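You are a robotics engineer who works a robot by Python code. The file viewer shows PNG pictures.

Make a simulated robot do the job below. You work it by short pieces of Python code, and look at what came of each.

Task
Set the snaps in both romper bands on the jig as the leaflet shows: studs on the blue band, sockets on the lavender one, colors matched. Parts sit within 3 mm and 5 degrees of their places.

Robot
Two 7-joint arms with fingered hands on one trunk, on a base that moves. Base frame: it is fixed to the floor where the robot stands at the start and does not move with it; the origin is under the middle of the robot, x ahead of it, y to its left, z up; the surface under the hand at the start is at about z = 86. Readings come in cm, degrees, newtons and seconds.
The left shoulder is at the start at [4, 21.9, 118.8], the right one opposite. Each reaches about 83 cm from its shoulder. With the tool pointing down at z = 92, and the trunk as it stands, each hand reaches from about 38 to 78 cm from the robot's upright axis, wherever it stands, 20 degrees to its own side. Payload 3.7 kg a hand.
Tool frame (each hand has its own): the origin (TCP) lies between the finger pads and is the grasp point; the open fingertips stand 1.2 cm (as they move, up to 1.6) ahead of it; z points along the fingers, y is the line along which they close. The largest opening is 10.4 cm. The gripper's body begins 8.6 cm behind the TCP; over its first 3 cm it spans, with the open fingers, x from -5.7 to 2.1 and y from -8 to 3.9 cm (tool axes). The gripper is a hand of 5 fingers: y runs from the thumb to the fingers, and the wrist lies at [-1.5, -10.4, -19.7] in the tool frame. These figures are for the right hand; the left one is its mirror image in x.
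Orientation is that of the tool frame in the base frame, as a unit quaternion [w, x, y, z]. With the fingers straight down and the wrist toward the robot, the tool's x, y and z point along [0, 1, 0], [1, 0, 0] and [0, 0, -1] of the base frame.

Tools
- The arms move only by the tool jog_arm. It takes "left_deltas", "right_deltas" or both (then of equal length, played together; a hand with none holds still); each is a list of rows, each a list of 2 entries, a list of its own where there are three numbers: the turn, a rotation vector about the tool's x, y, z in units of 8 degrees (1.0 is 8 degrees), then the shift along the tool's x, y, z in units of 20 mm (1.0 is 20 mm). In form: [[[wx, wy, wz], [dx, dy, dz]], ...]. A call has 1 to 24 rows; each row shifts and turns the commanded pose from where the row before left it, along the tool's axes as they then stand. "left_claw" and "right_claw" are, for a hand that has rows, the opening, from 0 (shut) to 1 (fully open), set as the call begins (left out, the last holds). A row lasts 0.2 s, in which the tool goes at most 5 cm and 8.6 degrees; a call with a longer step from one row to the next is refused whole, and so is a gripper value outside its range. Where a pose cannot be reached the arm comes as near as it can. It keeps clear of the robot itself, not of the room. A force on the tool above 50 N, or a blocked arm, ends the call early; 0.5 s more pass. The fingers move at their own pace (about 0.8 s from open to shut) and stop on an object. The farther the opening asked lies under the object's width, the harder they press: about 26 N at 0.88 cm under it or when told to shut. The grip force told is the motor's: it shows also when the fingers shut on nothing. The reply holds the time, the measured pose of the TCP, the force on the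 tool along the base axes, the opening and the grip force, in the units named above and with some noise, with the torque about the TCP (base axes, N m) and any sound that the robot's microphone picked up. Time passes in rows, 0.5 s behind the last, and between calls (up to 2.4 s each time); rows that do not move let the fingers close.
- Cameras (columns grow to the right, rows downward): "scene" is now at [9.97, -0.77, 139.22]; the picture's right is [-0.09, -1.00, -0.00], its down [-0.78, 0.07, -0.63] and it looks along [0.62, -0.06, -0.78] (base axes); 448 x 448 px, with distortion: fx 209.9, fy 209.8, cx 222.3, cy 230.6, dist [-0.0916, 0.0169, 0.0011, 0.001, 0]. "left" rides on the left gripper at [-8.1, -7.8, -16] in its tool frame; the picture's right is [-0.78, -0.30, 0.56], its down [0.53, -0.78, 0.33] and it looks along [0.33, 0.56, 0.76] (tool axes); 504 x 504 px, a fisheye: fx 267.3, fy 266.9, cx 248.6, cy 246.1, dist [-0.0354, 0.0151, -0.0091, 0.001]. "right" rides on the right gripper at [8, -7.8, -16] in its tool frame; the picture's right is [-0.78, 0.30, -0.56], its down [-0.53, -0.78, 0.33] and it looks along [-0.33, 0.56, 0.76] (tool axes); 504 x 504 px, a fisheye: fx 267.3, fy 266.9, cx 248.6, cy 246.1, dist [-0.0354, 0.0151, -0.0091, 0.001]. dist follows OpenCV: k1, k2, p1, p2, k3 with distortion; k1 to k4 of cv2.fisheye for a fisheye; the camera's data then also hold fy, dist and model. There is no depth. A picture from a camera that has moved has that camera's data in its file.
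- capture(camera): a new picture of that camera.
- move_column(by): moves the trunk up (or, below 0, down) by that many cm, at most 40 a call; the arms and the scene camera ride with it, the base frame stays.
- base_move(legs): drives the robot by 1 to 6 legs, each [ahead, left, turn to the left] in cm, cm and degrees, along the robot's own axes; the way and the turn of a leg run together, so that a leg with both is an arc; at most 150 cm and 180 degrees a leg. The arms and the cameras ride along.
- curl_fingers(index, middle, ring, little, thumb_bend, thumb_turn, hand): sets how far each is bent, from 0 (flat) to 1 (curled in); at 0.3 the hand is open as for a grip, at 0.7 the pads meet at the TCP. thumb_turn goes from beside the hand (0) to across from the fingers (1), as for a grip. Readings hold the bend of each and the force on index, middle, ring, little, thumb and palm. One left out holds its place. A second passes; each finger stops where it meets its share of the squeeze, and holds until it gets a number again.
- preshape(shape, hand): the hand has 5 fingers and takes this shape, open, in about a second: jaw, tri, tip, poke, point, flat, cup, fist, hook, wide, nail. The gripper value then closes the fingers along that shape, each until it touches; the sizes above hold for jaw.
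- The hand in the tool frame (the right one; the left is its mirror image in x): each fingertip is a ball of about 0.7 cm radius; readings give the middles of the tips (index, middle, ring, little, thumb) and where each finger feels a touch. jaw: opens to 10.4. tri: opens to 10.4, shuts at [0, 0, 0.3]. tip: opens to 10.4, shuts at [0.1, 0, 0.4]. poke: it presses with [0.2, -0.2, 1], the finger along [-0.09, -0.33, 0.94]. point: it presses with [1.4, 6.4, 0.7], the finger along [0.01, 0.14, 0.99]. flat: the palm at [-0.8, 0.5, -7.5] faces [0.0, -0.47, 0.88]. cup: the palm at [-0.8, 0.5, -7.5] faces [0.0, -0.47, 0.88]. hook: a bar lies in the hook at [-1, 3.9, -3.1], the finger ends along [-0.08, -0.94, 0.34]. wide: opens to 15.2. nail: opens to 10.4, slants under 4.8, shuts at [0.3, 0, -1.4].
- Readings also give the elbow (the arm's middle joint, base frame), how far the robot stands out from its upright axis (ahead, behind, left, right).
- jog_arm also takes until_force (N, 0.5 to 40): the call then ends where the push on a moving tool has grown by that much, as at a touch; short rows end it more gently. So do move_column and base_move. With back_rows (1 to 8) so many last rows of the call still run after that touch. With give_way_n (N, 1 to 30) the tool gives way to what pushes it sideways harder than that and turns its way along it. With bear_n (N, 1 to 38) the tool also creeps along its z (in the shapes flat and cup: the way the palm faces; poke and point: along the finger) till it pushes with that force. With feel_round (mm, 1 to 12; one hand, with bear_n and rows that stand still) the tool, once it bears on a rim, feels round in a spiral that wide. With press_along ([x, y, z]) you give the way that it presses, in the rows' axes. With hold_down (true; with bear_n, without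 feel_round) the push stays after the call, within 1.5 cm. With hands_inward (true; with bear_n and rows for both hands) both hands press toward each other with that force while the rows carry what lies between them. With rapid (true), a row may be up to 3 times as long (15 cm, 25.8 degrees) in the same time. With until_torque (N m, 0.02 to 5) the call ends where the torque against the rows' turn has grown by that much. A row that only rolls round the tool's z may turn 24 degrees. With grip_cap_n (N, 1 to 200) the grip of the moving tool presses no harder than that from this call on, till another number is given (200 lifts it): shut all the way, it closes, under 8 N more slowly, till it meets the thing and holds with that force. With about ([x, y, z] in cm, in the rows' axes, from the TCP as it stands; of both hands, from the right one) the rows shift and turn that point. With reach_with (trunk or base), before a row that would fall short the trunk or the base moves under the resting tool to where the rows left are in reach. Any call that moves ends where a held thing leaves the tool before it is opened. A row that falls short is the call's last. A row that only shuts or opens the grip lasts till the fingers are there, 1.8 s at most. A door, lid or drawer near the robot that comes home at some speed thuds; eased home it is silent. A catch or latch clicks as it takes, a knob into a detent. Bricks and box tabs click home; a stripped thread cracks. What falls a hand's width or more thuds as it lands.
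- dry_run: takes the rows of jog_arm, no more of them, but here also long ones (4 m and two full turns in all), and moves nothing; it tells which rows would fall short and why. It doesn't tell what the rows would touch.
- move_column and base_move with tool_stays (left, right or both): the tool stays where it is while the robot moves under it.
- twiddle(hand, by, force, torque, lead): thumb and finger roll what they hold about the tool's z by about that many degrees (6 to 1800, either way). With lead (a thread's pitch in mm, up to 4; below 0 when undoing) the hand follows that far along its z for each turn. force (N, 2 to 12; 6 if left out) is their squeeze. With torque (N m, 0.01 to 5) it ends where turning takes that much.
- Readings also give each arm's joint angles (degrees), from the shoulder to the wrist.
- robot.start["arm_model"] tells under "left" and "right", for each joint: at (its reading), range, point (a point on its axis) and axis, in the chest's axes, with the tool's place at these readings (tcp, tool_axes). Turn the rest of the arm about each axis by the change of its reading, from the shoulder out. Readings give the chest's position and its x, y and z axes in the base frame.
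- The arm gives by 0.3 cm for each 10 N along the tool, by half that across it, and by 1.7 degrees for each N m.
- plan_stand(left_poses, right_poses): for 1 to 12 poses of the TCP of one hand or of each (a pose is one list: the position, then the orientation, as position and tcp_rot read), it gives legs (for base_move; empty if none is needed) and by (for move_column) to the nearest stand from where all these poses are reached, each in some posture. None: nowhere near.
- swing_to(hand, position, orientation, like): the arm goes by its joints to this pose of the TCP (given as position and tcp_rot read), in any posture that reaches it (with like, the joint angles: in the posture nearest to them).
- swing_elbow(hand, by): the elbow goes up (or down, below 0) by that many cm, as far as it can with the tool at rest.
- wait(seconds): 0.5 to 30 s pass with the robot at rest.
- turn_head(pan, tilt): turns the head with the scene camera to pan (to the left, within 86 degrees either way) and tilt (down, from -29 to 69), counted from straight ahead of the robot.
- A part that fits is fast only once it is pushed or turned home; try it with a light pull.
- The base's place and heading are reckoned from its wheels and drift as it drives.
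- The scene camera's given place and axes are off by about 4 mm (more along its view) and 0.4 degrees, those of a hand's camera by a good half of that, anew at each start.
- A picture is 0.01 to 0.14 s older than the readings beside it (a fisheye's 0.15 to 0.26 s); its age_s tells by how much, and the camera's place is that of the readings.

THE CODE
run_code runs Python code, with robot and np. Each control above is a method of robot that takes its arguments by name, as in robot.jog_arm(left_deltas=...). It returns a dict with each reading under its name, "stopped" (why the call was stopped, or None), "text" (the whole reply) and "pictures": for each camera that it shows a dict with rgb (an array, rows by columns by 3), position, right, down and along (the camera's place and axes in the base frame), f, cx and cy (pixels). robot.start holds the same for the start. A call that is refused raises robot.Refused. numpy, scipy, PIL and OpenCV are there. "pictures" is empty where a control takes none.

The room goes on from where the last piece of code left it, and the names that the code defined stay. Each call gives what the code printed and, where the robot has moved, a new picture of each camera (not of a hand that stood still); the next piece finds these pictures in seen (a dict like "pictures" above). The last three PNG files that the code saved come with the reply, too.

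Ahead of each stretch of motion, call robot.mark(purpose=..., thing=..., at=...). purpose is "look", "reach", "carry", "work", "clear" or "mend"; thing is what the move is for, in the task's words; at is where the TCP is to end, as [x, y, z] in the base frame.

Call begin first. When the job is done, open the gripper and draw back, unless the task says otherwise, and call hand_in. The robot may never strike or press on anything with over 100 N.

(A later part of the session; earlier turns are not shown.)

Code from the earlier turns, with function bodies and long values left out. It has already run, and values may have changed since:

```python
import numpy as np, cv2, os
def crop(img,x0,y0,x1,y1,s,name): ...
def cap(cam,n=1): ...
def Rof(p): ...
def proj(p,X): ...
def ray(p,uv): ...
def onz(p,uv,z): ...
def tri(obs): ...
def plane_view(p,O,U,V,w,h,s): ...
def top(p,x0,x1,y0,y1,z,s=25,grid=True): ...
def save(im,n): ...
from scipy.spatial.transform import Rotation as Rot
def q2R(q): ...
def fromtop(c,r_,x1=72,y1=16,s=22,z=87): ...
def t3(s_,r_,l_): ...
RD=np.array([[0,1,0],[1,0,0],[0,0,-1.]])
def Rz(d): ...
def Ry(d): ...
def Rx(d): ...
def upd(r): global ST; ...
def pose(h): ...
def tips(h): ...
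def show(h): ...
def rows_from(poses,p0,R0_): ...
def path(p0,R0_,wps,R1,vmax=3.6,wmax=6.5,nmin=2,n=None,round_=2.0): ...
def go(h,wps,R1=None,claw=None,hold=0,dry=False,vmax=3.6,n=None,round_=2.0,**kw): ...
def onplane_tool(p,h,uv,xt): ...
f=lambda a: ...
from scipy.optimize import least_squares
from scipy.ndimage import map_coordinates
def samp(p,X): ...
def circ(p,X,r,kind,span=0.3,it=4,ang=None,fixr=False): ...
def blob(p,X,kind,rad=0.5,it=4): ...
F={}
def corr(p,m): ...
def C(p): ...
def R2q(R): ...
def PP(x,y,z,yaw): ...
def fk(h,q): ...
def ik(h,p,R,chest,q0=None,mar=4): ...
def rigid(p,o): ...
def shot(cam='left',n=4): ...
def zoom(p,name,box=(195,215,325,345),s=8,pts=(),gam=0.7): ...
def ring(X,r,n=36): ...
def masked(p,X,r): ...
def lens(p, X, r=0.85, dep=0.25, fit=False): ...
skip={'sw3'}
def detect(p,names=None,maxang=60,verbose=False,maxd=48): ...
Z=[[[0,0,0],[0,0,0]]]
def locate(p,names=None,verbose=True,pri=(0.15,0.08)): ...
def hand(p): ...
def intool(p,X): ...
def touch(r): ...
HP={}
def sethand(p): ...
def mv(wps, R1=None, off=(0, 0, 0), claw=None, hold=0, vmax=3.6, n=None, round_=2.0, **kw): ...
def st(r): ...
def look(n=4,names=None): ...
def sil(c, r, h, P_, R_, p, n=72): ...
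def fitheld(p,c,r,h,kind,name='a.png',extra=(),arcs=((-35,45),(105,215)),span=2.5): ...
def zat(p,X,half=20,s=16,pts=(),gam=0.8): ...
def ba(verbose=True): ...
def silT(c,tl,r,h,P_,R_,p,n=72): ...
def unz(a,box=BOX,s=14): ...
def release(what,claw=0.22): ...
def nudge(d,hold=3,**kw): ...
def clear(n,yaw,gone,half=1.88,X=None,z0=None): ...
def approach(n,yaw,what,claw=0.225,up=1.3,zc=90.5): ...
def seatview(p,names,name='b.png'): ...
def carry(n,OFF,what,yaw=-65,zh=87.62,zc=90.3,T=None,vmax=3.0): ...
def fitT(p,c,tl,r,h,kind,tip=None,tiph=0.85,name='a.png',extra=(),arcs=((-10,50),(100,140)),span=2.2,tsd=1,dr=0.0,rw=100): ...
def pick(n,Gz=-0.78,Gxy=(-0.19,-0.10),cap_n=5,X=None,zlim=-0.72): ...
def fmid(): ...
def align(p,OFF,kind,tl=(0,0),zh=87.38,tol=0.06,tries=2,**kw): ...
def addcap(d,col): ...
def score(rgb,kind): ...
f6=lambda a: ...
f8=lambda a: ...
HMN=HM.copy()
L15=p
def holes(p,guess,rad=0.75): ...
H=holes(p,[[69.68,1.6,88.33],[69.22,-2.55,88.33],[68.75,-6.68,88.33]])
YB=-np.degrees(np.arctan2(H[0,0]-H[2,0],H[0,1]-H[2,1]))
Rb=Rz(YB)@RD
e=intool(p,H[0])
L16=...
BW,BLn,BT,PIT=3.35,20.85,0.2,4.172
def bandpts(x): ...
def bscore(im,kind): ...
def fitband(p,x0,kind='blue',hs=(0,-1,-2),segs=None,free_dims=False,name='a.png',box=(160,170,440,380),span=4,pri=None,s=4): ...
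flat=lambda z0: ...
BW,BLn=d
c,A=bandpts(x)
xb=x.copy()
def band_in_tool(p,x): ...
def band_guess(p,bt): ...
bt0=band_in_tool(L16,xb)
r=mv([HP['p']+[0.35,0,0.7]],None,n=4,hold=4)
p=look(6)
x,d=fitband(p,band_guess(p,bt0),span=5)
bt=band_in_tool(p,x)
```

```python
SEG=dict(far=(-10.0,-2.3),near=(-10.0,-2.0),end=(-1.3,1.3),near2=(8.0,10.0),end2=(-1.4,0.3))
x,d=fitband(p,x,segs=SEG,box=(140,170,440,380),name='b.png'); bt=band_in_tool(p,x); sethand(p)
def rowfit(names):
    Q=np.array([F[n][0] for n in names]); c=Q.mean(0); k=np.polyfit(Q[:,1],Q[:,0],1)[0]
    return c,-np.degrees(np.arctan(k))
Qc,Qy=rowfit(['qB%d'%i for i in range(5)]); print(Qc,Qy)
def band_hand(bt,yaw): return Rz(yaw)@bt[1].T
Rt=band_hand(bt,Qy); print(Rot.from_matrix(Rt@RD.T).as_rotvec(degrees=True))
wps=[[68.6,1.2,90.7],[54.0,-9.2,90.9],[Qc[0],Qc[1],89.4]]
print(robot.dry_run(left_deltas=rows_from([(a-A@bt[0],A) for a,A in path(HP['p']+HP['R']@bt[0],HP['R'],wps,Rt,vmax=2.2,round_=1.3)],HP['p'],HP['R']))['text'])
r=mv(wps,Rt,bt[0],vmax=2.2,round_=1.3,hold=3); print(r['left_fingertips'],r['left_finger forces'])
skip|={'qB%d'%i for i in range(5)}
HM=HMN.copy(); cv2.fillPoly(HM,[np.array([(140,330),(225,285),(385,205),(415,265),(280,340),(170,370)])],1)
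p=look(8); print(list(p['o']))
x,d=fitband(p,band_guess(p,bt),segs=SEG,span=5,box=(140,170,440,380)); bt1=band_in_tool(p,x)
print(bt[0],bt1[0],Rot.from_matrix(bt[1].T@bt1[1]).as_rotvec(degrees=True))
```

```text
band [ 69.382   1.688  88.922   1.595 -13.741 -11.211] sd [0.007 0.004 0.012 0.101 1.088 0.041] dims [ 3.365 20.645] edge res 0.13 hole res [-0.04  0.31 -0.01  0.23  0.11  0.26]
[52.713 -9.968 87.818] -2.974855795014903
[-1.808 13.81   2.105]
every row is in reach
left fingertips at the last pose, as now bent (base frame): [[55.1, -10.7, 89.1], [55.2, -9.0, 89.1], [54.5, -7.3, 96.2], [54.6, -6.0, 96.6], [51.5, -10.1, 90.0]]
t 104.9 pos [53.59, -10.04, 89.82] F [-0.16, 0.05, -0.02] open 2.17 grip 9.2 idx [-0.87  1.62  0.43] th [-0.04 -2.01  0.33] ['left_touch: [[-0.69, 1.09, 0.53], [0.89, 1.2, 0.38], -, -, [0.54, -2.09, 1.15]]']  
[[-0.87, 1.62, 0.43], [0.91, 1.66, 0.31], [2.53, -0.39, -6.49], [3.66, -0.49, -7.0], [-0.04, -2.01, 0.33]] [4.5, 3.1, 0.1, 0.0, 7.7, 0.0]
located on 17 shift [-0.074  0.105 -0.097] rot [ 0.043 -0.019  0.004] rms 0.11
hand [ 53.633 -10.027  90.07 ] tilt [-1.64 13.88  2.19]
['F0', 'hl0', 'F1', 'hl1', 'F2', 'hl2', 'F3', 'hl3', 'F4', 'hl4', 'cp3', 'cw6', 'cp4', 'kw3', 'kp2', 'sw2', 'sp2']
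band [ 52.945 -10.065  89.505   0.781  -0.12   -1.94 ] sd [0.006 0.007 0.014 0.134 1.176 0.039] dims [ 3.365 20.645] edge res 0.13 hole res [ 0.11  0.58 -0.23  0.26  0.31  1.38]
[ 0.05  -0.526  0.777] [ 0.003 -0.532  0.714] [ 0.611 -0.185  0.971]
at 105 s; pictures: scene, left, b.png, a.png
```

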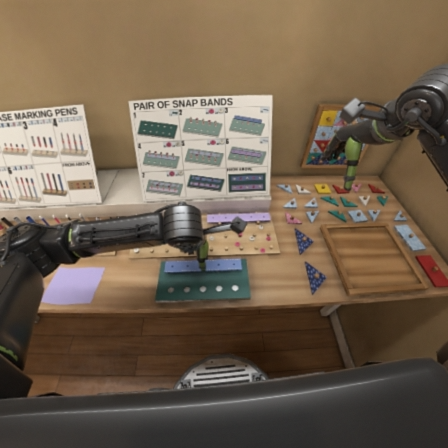

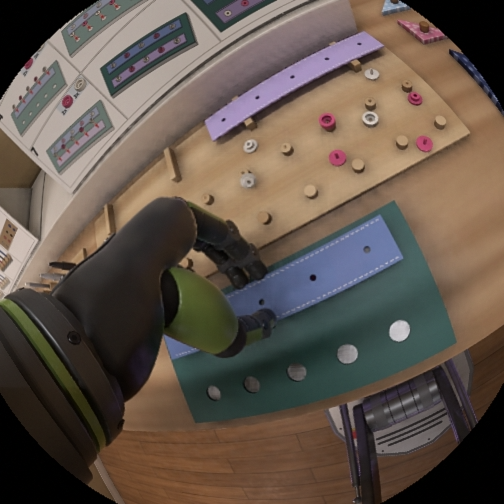

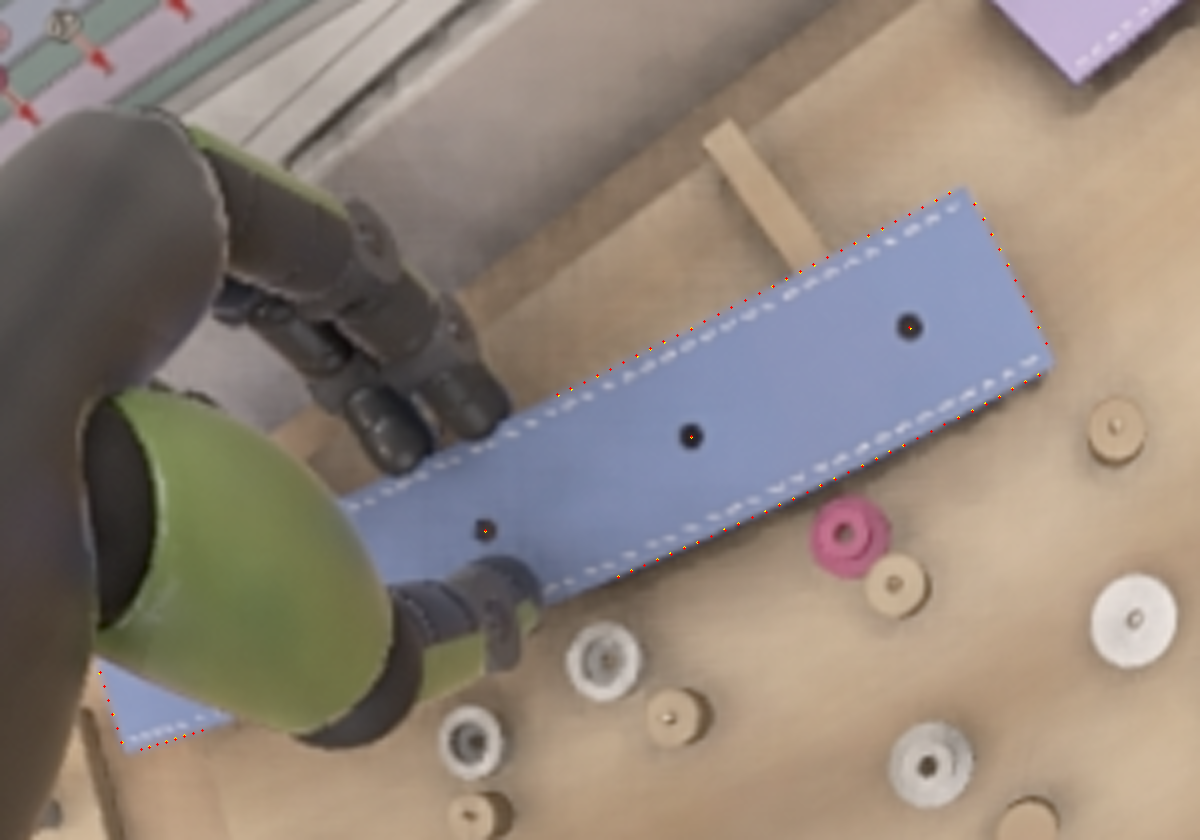

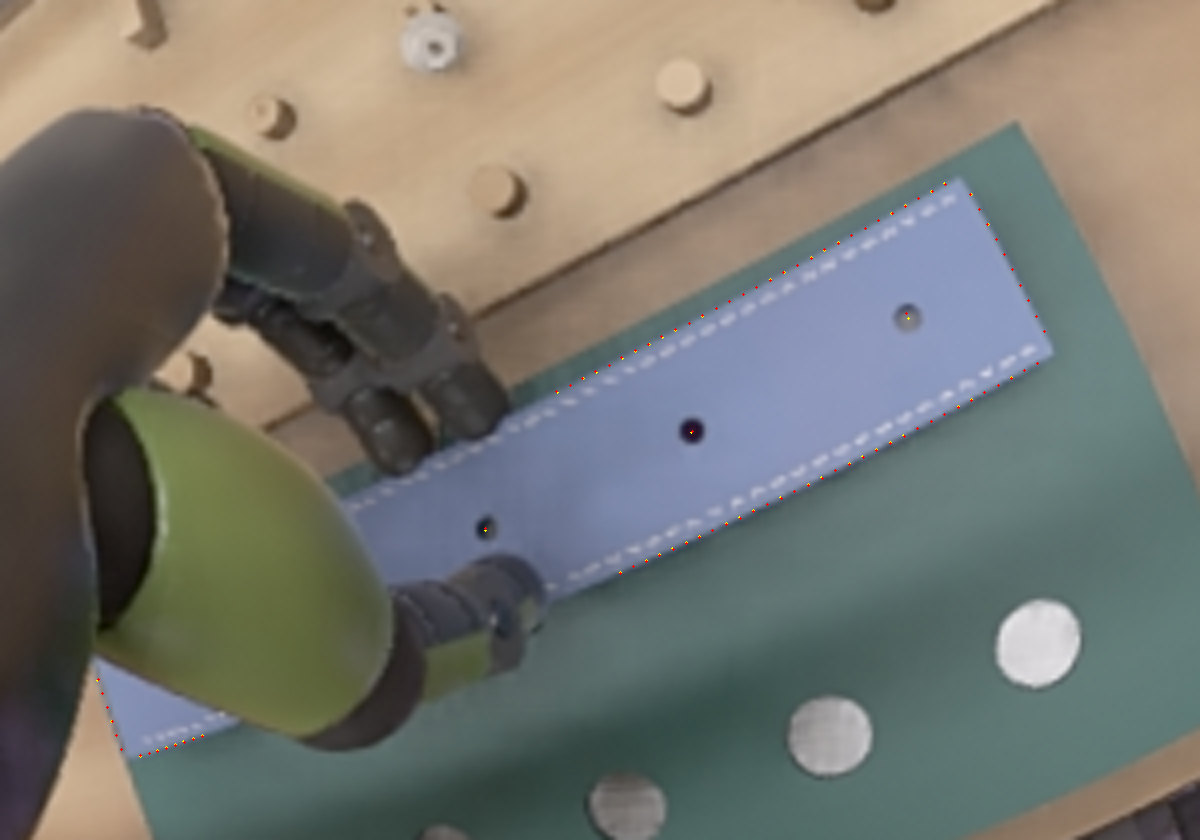

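```python
import inspect
_fb=fitband
def fitband(p,x0,kind='blue',segs=None,name='a.png',box=(140,170,440,380),span=4,pri=None,s=4,extra=()):
    q=C(p); x=np.array(x0,float); im=p['f32']; S=bscore(im,kind); segs=segs or SEG
    def model(x):
        c,A=bandpts(x); w,l=BW/2,BLn/2; P=[];N=[]
        for k,(a,b) in segs.items():
            t=np.linspace(a,b,max(8,int((b-a)*4)))
            if k.startswith('far'): P+=[[w,y,0] for y in t]; N+=[[1,0,0]]*len(t)
            if k.startswith('near'): P+=[[-w,y,0] for y in t]; N+=[[-1,0,0]]*len(t)
            if k=='end': P+=[[y,-l,0] for y in t]; N+=[[0,-1,0]]*len(t)
            if k=='end2': P+=[[y,l,0] for y in t]; N+=[[0,1,0]]*len(t)
        P=np.array(P);N=np.array(N,float); cam=(q['position']-c)@A
        P[:,2]-=BT*(((cam-P)*N).sum(1)>0)
        X=c+P@A.T; uv=proj(q,X); t=proj(q,X+0.02*np.cross(N,[0,0,1])@A.T)-uv; t/=np.linalg.norm(t,axis=1,keepdims=True)
        nn=np.stack([t[:,1],-t[:,0]],1); nn*=np.sign(((proj(q,X+0.02*N@A.T)-uv)*nn).sum(1))[:,None]
        return uv,nn,proj(q,c+np.array([[0,h*PIT,-BT/2] for h in (0,-1,-2)])@A.T)
    for it in range(5):
        uv,nn,hu=model(x); sp=span if it<2 else 2.0
        tt=np.linspace(-sp,sp,41); pts=uv[:,None,:]+nn[:,None,:]*tt[None,:,None]
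        g=-np.gradient(map_coordinates(S,[pts[...,1],pts[...,0]],order=3),axis=1); gm=g.max(1,keepdims=True); w=np.clip(g-0.5*gm,0,None)
        E=uv+nn*((w*tt).sum(1)/np.maximum(w.sum(1),1e-9))[:,None]; HU=[]
        for h in hu:
            for rad in ((7,5.5) if it<2 else (5.5,5.5)):
                gg=np.linspace(-rad,rad,25); gx,gy=np.meshgrid(gg,gg); m=np.hypot(gx,gy)<=rad
                v=-map_coordinates(S,[h[1]+gy,h[0]+gx],order=1); lo=np.median(v[m&(np.hypot(gx,gy)>0.8*rad)]); w=np.clip(v-lo-0.3*(v[m].max()-lo),0,0.4*(v[m].max()-lo))*m
                h=h+[(w*gx).sum()/w.sum(),(w*gy).sum()/w.sum()]
            HU.append(h)
        HU=np.array(HU)
        def rs(z):
            u2,n2,h2=model(z); o=[((E-u2)*n2).sum(1)*0.5,(h2-HU).ravel()*1.0]
            if pri is not None: o.append(pri(z))
            return np.concatenate(o)
        f=least_squares(rs,x,loss='soft_l1',f_scale=0.2); x=f.x
    print('band',x,'edge res',round(float(np.median(np.abs(f.fun[:len(E)]))*2),2),'hole res',np.round((model(x)[2]-HU).ravel(),2))
    if name:
        big=zoom(p,None,box=box,s=s,pts=extra); uv,nn,hu=model(x)
        for U_,col in((np.r_[uv,hu],(255,255,0)),(np.r_[E,HU],(255,0,0))):
            for a in U_: cv2.circle(big,tuple(int(round(k)) for k in (a-box[:2]+0.5)*s-0.5),1,col,-1)
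        save(big,name)
    return x
def hole_err(x,names):
    c,A=bandpts(x); Hh=c+np.array([[0,(2-i)*PIT,-BT] for i in range(5)])@A.T
    Q=np.array([F[n][0] for n in names]); e=Hh-Q; print('hole-prong',np.round(e[:,:2],2).tolist(),'bottom above jig',np.round(e[:,2],2)); return e
QB=['qB%d'%i for i in range(5)]
x=fitband(p,x,name=None); bt=band_in_tool(p,x); hole_err(x,QB)
r=mv([[Qc[0],Qc[1],88.98]],band_hand(bt,Qy),bt[0],n=3,hold=3)
p=look(8); x=fitband(p,band_guess(p,bt)); bt1=band_in_tool(p,x); e=hole_err(x,QB)
print(bt[0],bt1[0],Rot.from_matrix(bt[1].T@bt1[1]).as_rotvec(degrees=True))
```

```text
band [ 52.934 -10.075  89.482   1.032  -3.237  -1.952] edge res 0.11 hole res [-0.35  0.39 -0.03  0.24  0.14 -0.01]
hole-prong [[0.06, -0.11], [0.17, -0.1], [0.26, -0.12], [0.3, -0.07], [0.38, -0.11]] bottom above jig [1.63 1.54 1.46 1.38 1.31]
t 106.2 pos [53.46, -9.96, 89.43] F [0.03, -0.29, 1.28] open 2.17 grip 9.9 idx [-0.82  1.61  0.41] th [-0.04 -2.01  0.33] ['left_touch: [[-0.73, 1.28, 0.65], [0.89, 1.23, 0.42], -, -, [0.56, -2.08, 1.06]]']  
located on 17 shift [-0.209  0.198  0.   ] rot [ 0.014 -0.093 -0.072] rms 0.09
hand [53.518 -9.959 89.626] tilt [-2.57 16.9   1.08]
band [ 52.777 -10.021  89.308   1.562   2.211  -3.008] edge res 0.12 hole res [-1.3   0.58 -0.23  0.09  0.26 -0.02]
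hole-prong [[0.04, -0.06], [0.07, -0.05], [0.08, -0.07], [0.04, -0.01], [0.04, -0.05]] bottom above jig [1.52 1.39 1.29 1.18 1.07]
[-0.005 -0.538  0.74 ] [-0.031 -0.617  0.521] [ 1.663  2.543 -0.038]
at 106 s; pictures: scene, left, a.png
```

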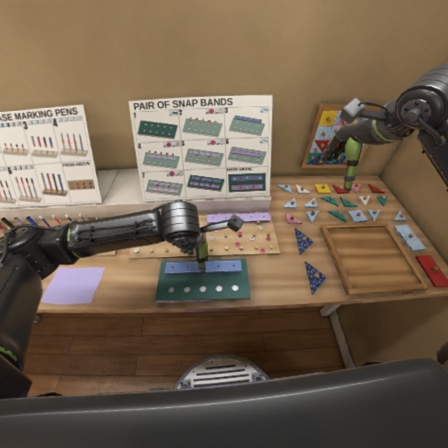

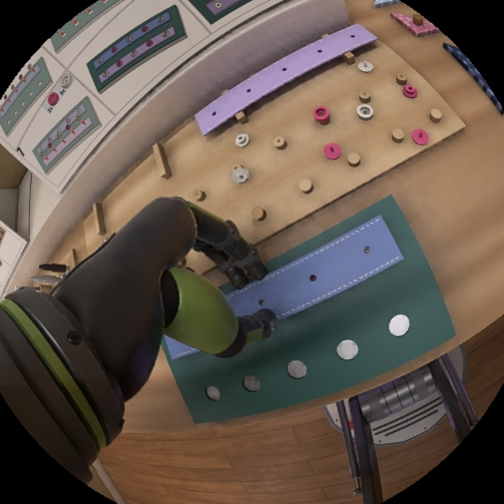

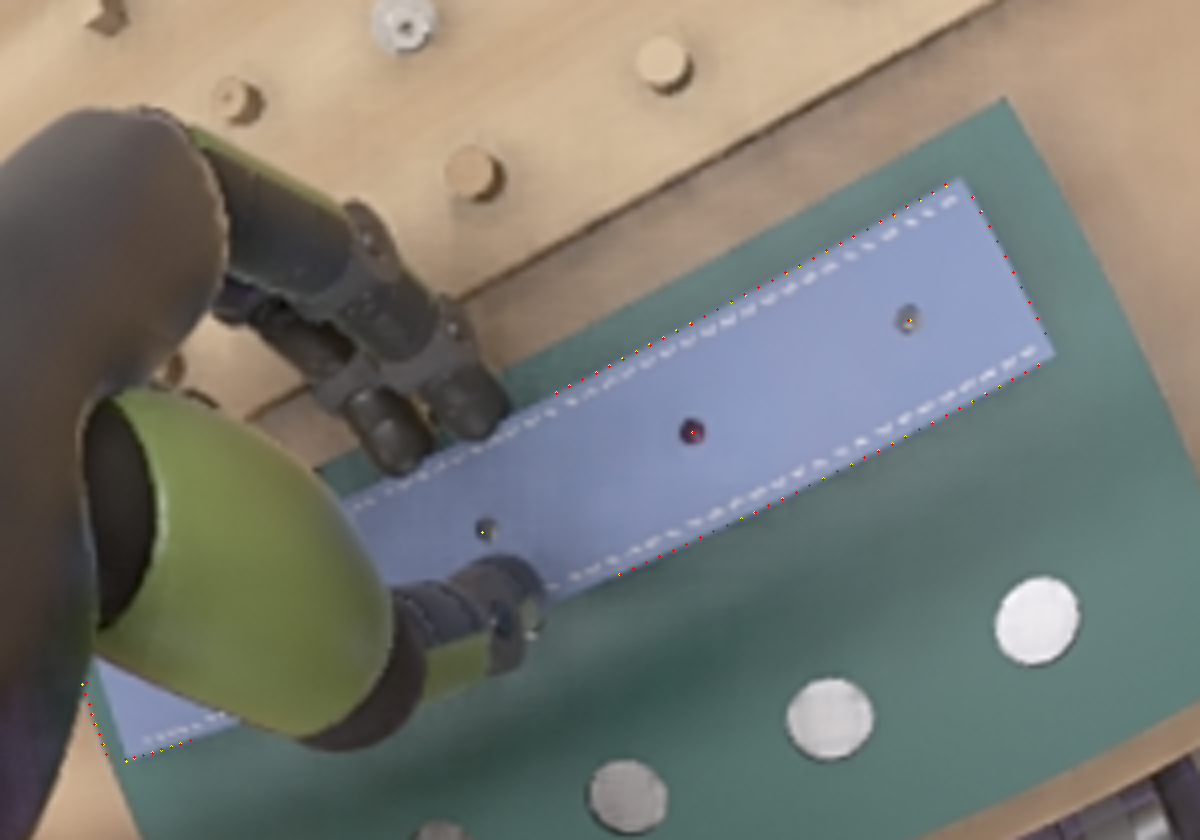

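```python
def bscore(im,kind): return im[...,2]-im[...,1]
btref=bt0
def tiltpri(p,btref,w=1.0):
    P_,R_=hand(p)
    def f(z):
        c,A=bandpts(z); ref=R_@btref[1]; return np.array([np.degrees(np.arcsin(A[:,0]@ref[:,2]))*w])
    return f
x=fitband(p,band_guess(p,bt),pri=tiltpri(p,btref),span=3); bt1=band_in_tool(p,x); e=hole_err(x,QB); print(bt1[0])
c,A=bandpts(x)
ims=[zat(p,c+A@[0,-k*PIT,0],8,28,pts=[F[QB[2+k]][0]+np.outer([0,0.4,0.78],[0,0,1]),c+ring([0,-k*PIT,0],0.22,24)@A.T],gam=0.7) for k in range(3)]
save(np.hstack(ims),'b.png')
```

```text
band [52.779 -9.995 89.058 -0.666  2.211 -3.071] edge res 0.08 hole res [-0.24  0.39  0.04  0.48  0.01  0.07]
hole-prong [[0.05, -0.04], [0.08, -0.03], [0.09, -0.05], [0.04, 0.01], [0.04, -0.03]] bottom above jig [0.94 0.98 1.04 1.09 1.15]
[ 0.006 -0.541  0.759]
at 106 s; pictures: a.png, b.png
```

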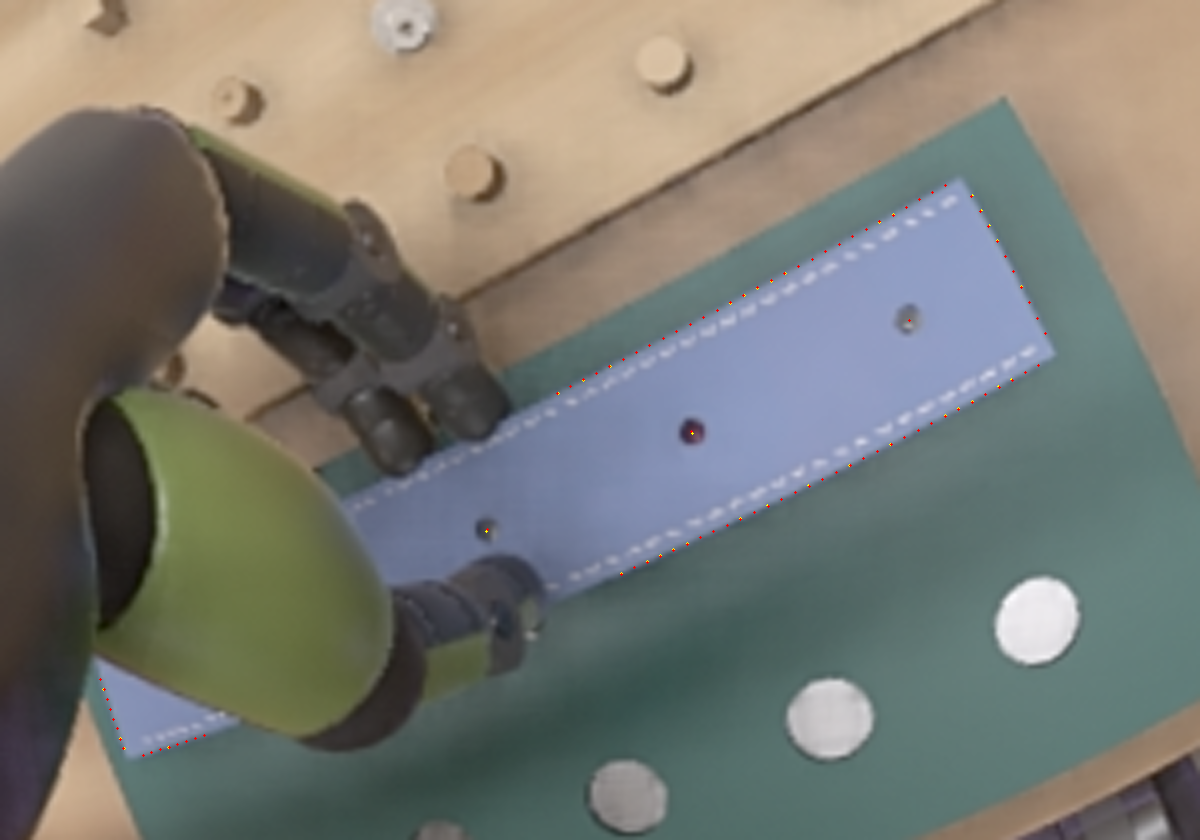

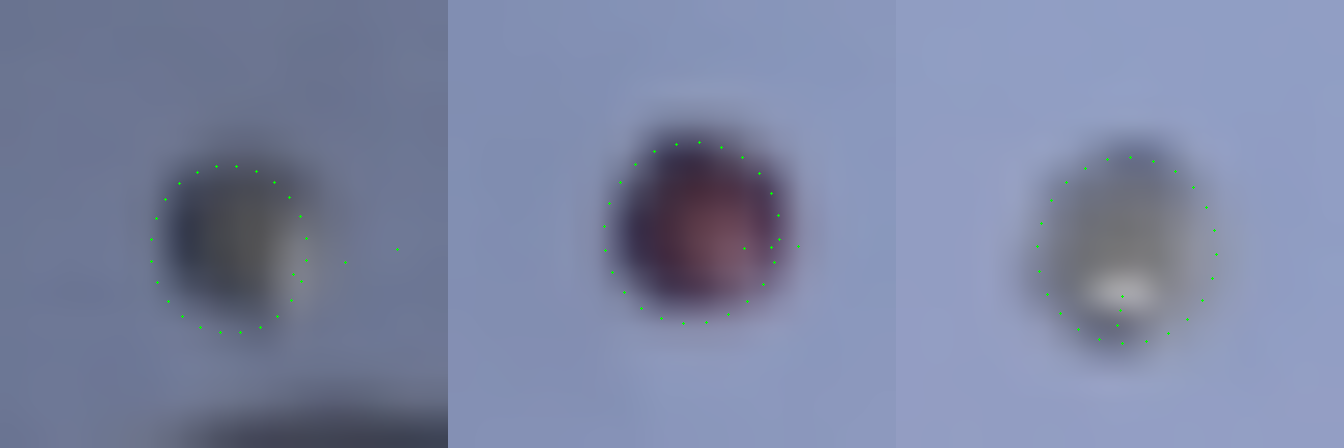

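```python
bt=bt1; sethand(p)
offb=bt[0]+bt[1]@[0,0,-BT/2]
At=Rz(Qy)@Ry(-10)
r=mv([[Qc[0],Qc[1],Qc[2]+1.02]],At@bt[1].T,offb,n=4,hold=3)
p=look(8); x=fitband(p,band_guess(p,bt),pri=tiltpri(p,btref),span=3); bt1=band_in_tool(p,x); e=hole_err(x,QB); print(bt1[0])
def holeview(p,x,names,name='b.png'):
    c,A=bandpts(x)
    save(np.hstack([zat(p,c+A@[0,-k*PIT,0],8,28,pts=[F[names[2+k]][0]+np.outer([0,0.4,0.78],[0,0,1]),c+ring([0,-k*PIT,0],0.22,24)@A.T],gam=0.7) for k in range(3)]),name)
holeview(p,x,QB)
```

```text
t 107.7 pos [53.08, -9.98, 89.34] F [0.3, -0.23, -0.18] open 2.17 grip 9.8 idx [-0.82  1.61  0.41] th [-0.09 -2.05  0.37] ['left_touch: [[-0.84, 1.03, 0.49], [0.92, 1.17, 0.39], -, -, [0.49, -2.08, 1.12]]']  
located on 13 shift [0.002 0.123 0.01 ] rot [-0.012 -0.091  0.036] rms 0.07
hand [53.201 -9.905 89.628] tilt [-2.51  5.02  1.11]
band [52.595 -9.944 88.922  0.108 -9.647 -2.786] edge res 0.08 hole res [-0.22  0.58  0.05  0.35  0.05  0.07]
hole-prong [[-0.14, 0.01], [-0.09, 0.03], [-0.06, 0.0], [-0.08, 0.06], [-0.06, 0.02]] bottom above jig [0.96 0.93 0.9  0.88 0.86]
[ 0.004 -0.542  0.757]
at 108 s; pictures: scene, left, a.png, b.png
```

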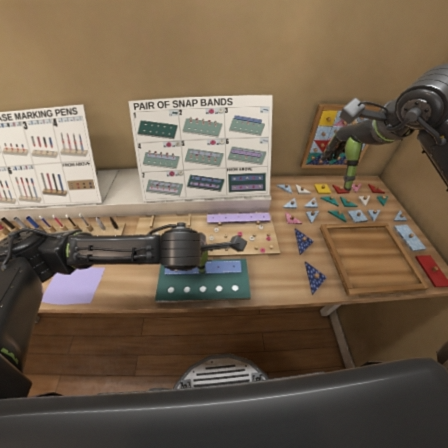

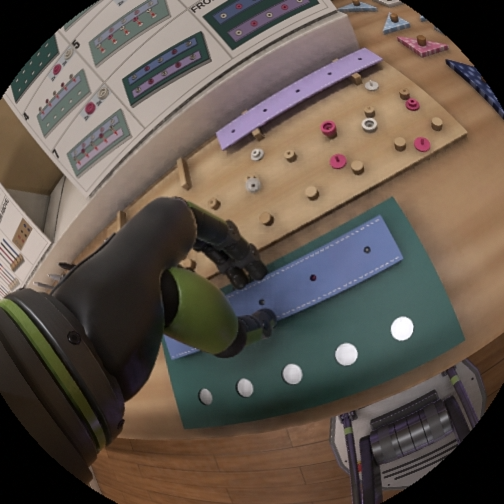

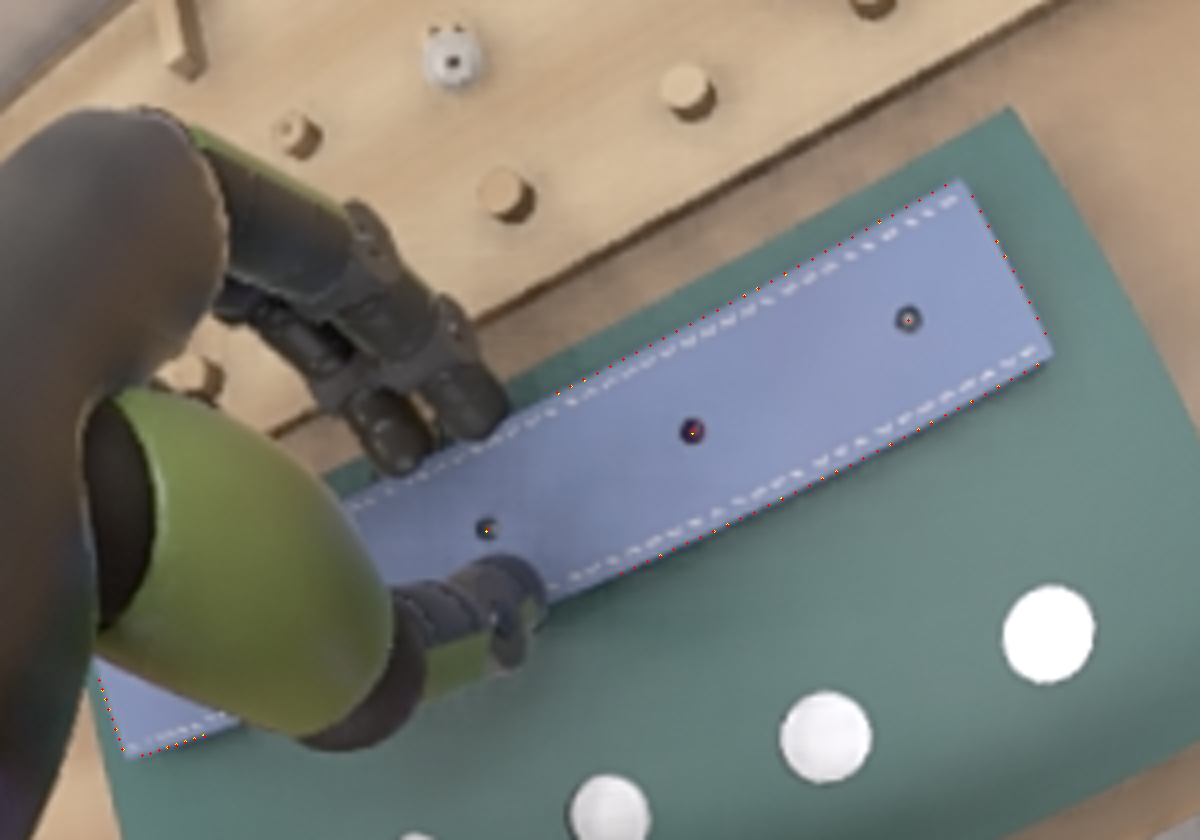

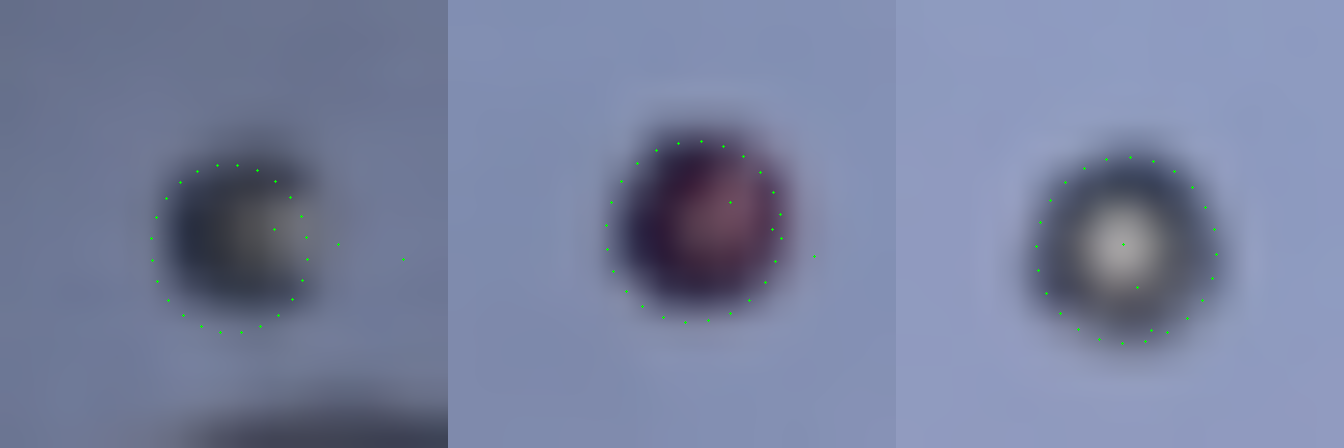

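```python
bt=bt1; sethand(p); offb=bt[0]+bt[1]@[0,0,-BT/2]
r=mv([[Qc[0]-0.01,Qc[1],Qc[2]+0.88],[Qc[0]-0.01,Qc[1],Qc[2]+0.56]],At@bt[1].T,offb,n=4,hold=3,round_=0.1,until_force=2.5)
p=look(8); x=fitband(p,band_guess(p,bt),pri=tiltpri(p,btref),span=3); bt1=band_in_tool(p,x); e=hole_err(x,QB); print(bt1[0],Rot.from_matrix(bt[1].T@bt1[1]).as_rotvec(degrees=True))
holeview(p,x,QB)
```

```text
t 109.8 pos [53.3, -9.99, 88.97] F [-0.07, -0.31, 2.38] open 2.22 grip 10.4 idx [-0.88  1.49  0.39] th [-0.05 -2.01  0.41] ['left_touch: [[-0.92, 1.1, 0.51], [1.01, 1.31, 0.53], -, -, [0.62, -2.12, 1.14]]'] STOP stopped in row 7 (left hand): the force on the tool changed by as much as was asked; the commanded pose now lies on the row's line, as far along as the tool got
located on 13 shift [-0.096  0.005  0.06 ] rot [ 0.036 -0.033  0.025] rms 0.1
hand [53.353 -9.905 89.289] tilt [-2.93  4.62  1.06]
band [ 52.748  -9.897  88.603  -0.215 -10.124  -4.158] edge res 0.07 hole res [-0.37  0.31  0.21  0.19 -0.04  0.31]
hole-prong [[0.22, 0.04], [0.17, 0.06], [0.1, 0.05], [-0.02, 0.11], [-0.11, 0.07]] bottom above jig [0.62 0.59 0.59 0.58 0.57]
[ 0.055 -0.547  0.73 ] [-0.038 -0.057 -1.388]
at 110 s; pictures: scene, left, a.png, b.png
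```

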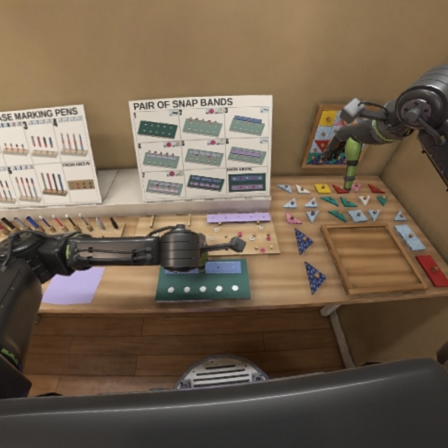

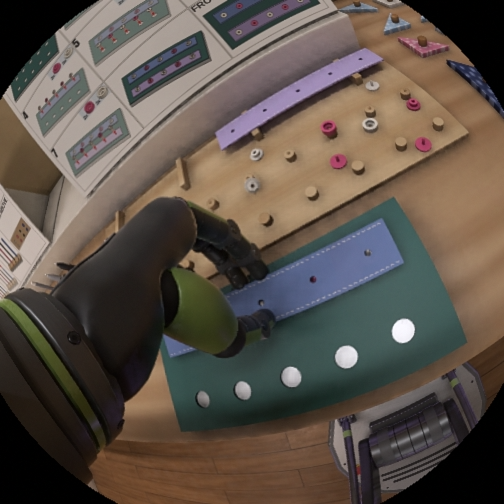

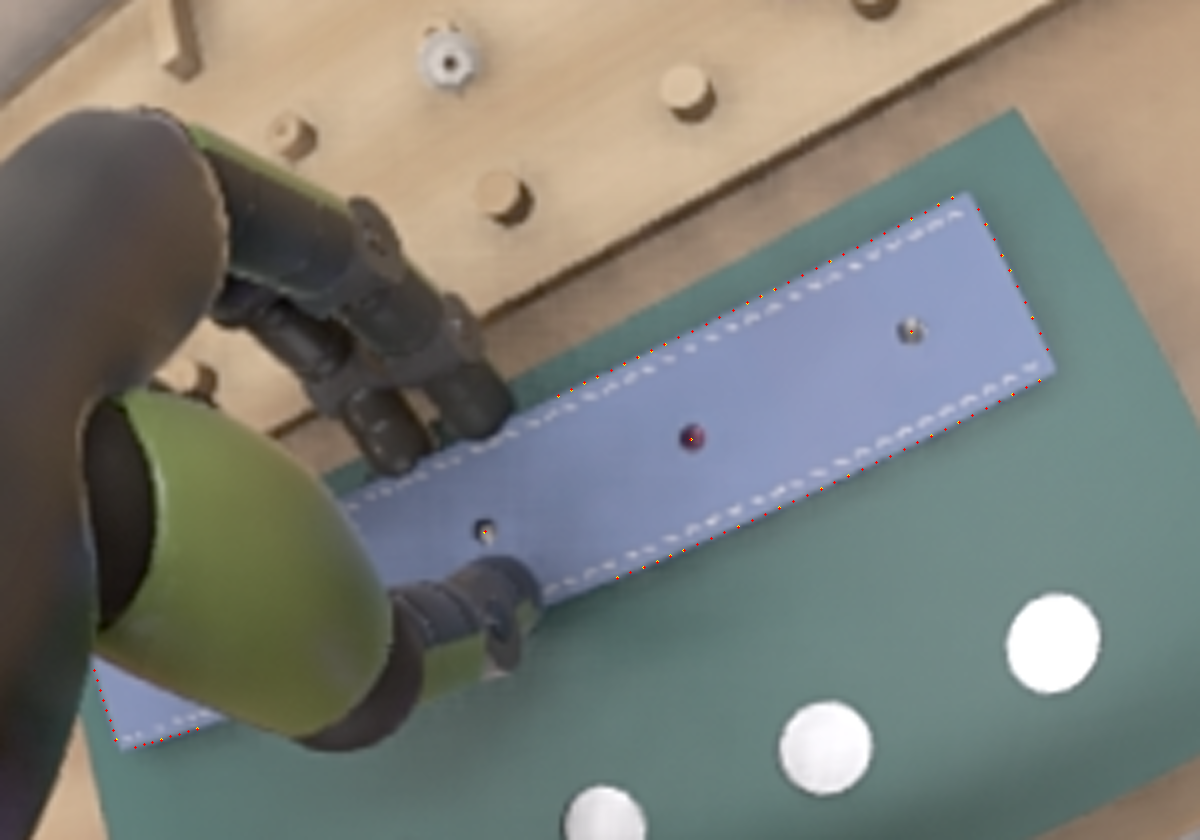

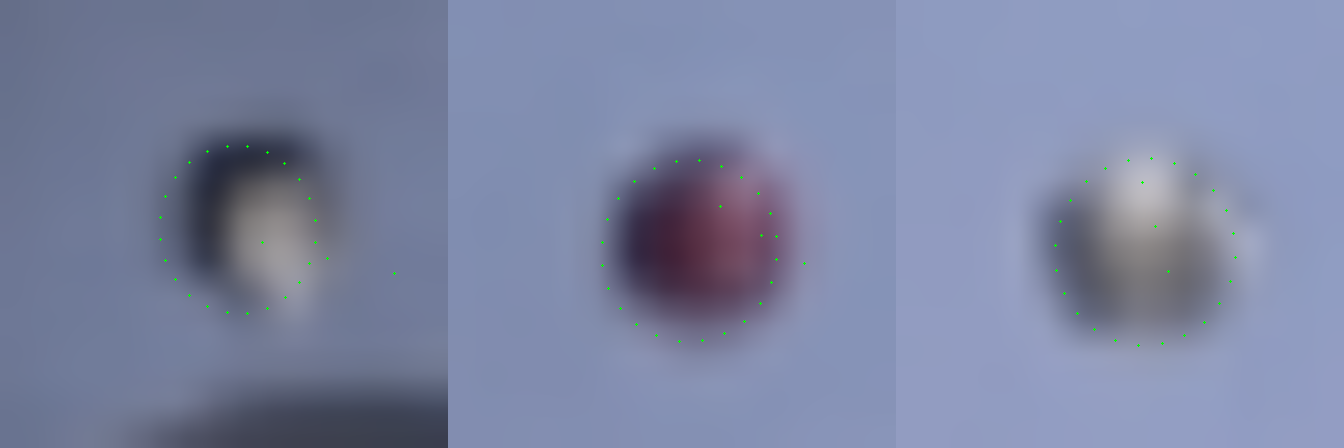

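```python
bt=bt1; sethand(p); offb=bt[0]+bt[1]@[0,0,-BT/2]
c,A=bandpts(x); cur=HP['p']+HP['R']@offb
r=mv([[Qc[0],Qc[1],cur[2]+0.04]],Rz(Qy-x[5])@HP['R'],offb,n=2,hold=3)
p=look(8); x=fitband(p,band_guess(p,bt),pri=tiltpri(p,btref),span=3); bt1=band_in_tool(p,x); e=hole_err(x,QB); print(bt1[0],Rot.from_matrix(bt[1].T@bt1[1]).as_rotvec(degrees=True))
holeview(p,x,QB)
```

```text
t 111.0 pos [53.41, -10.04, 89.04] F [0.26, 0.33, 0.23] open 2.22 grip 10.5 idx [-0.98  1.58  0.37] th [-0.05 -2.01  0.41] ['left_touch: [[-0.97, 1.08, 0.52], [1.04, 1.29, 0.57], -, -, [0.42, -2.13, 1.17]]']  
located on 13 shift [-0.212 -0.023  0.018] rot [ 0.02  -0.006 -0.031] rms 0.08
hand [53.361 -9.985 89.31 ] tilt [-2.81  4.65  1.93]
band [ 52.764 -10.024  88.624  -1.744 -10.011  -2.782] edge res 0.08 hole res [-0.21  0.21  0.04  0.69  0.03 -0.14]
hole-prong [[0.06, -0.08], [0.09, -0.06], [0.11, -0.08], [0.08, -0.02], [0.08, -0.06]] bottom above jig [0.4  0.5  0.61 0.72 0.83]
[ 0.015 -0.54   0.733] [-1.702  0.004  0.678]
at 111 s; pictures: scene, a.png, b.png
```

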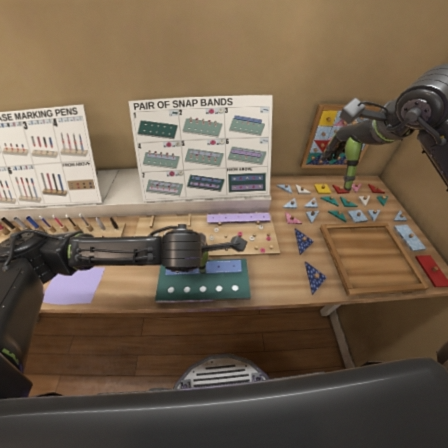

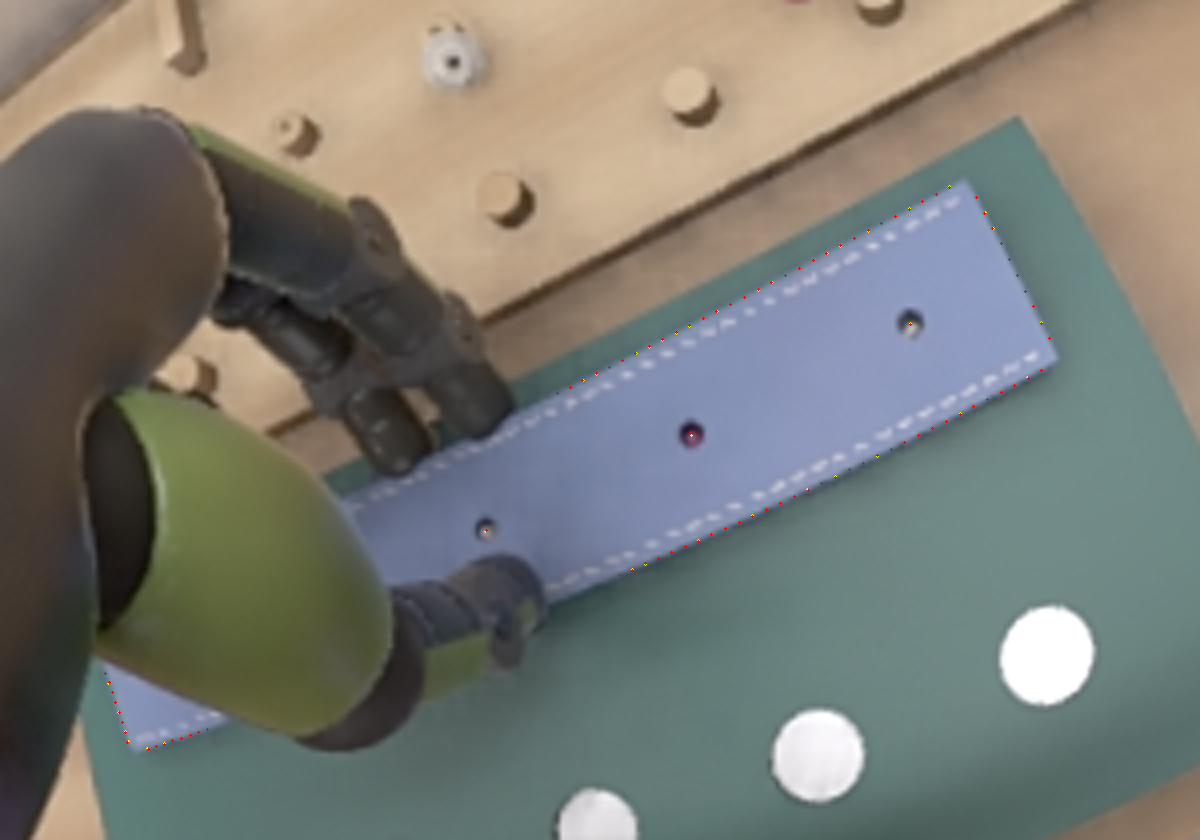

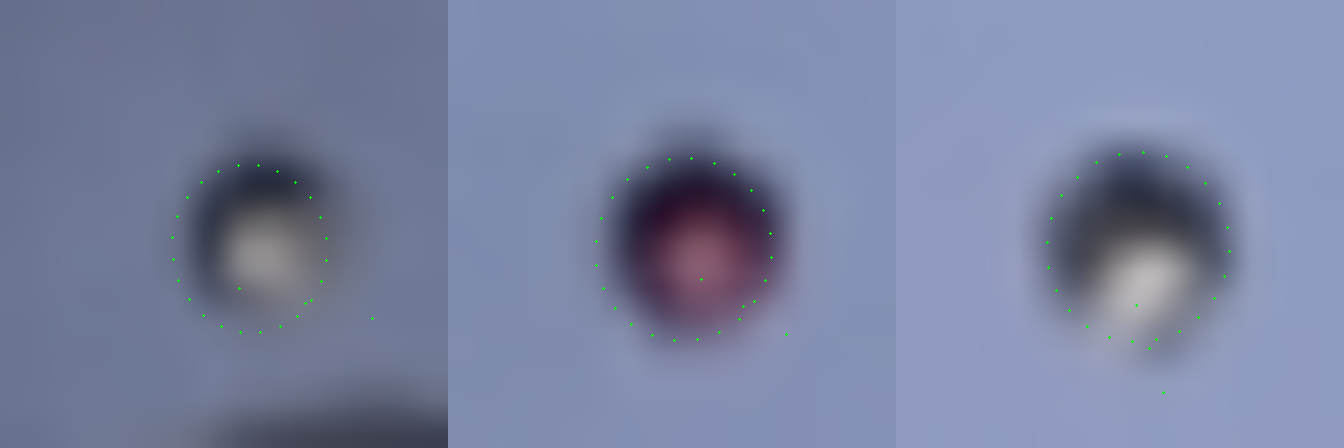

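```python
robot.mark(purpose='clear',thing='blue band',at=[53.4,-10,92])
r=upd(robot.jog_arm(left_deltas=Z*4,left_claw=0.45)); st(r)
p=look(8); L17=p
x=fitband(p,[Qc[0],Qc[1],88.03,0,0,Qy],span=5,segs=dict(far=(-10.0,-2.5),near=(-10.0,-2.5),end=(-1.3,1.3),near2=(8.5,10.0))); e=hole_err(x,QB)
holeview(p,x,QB)
```

```text
t 112.8 pos [53.41, -10.05, 89.03] F [-0.12, 0.13, 0.2] open 4.75 grip 0.1 idx [-0.8   2.99  0.41] th [ 0.   -3.19  0.25] []  
located on 13 shift [-0.211 -0.034  0.028] rot [ 0.024  0.005 -0.006] rms 0.09
hand [ 53.35  -10.003  89.307] tilt [-2.82  4.67  1.89]
band [ 52.729 -10.042  88.238   0.725  -0.013  -2.264] edge res 0.06 hole res [ 0.08  0.44 -0.02  0.11  0.18  0.1 ]
hole-prong [[-0.11, -0.08], [-0.02, -0.07], [0.04, -0.09], [0.06, -0.03], [0.11, -0.08]] bottom above jig [0.33 0.27 0.22 0.17 0.11]
at 113 s; pictures: scene, left, a.png, b.png
```

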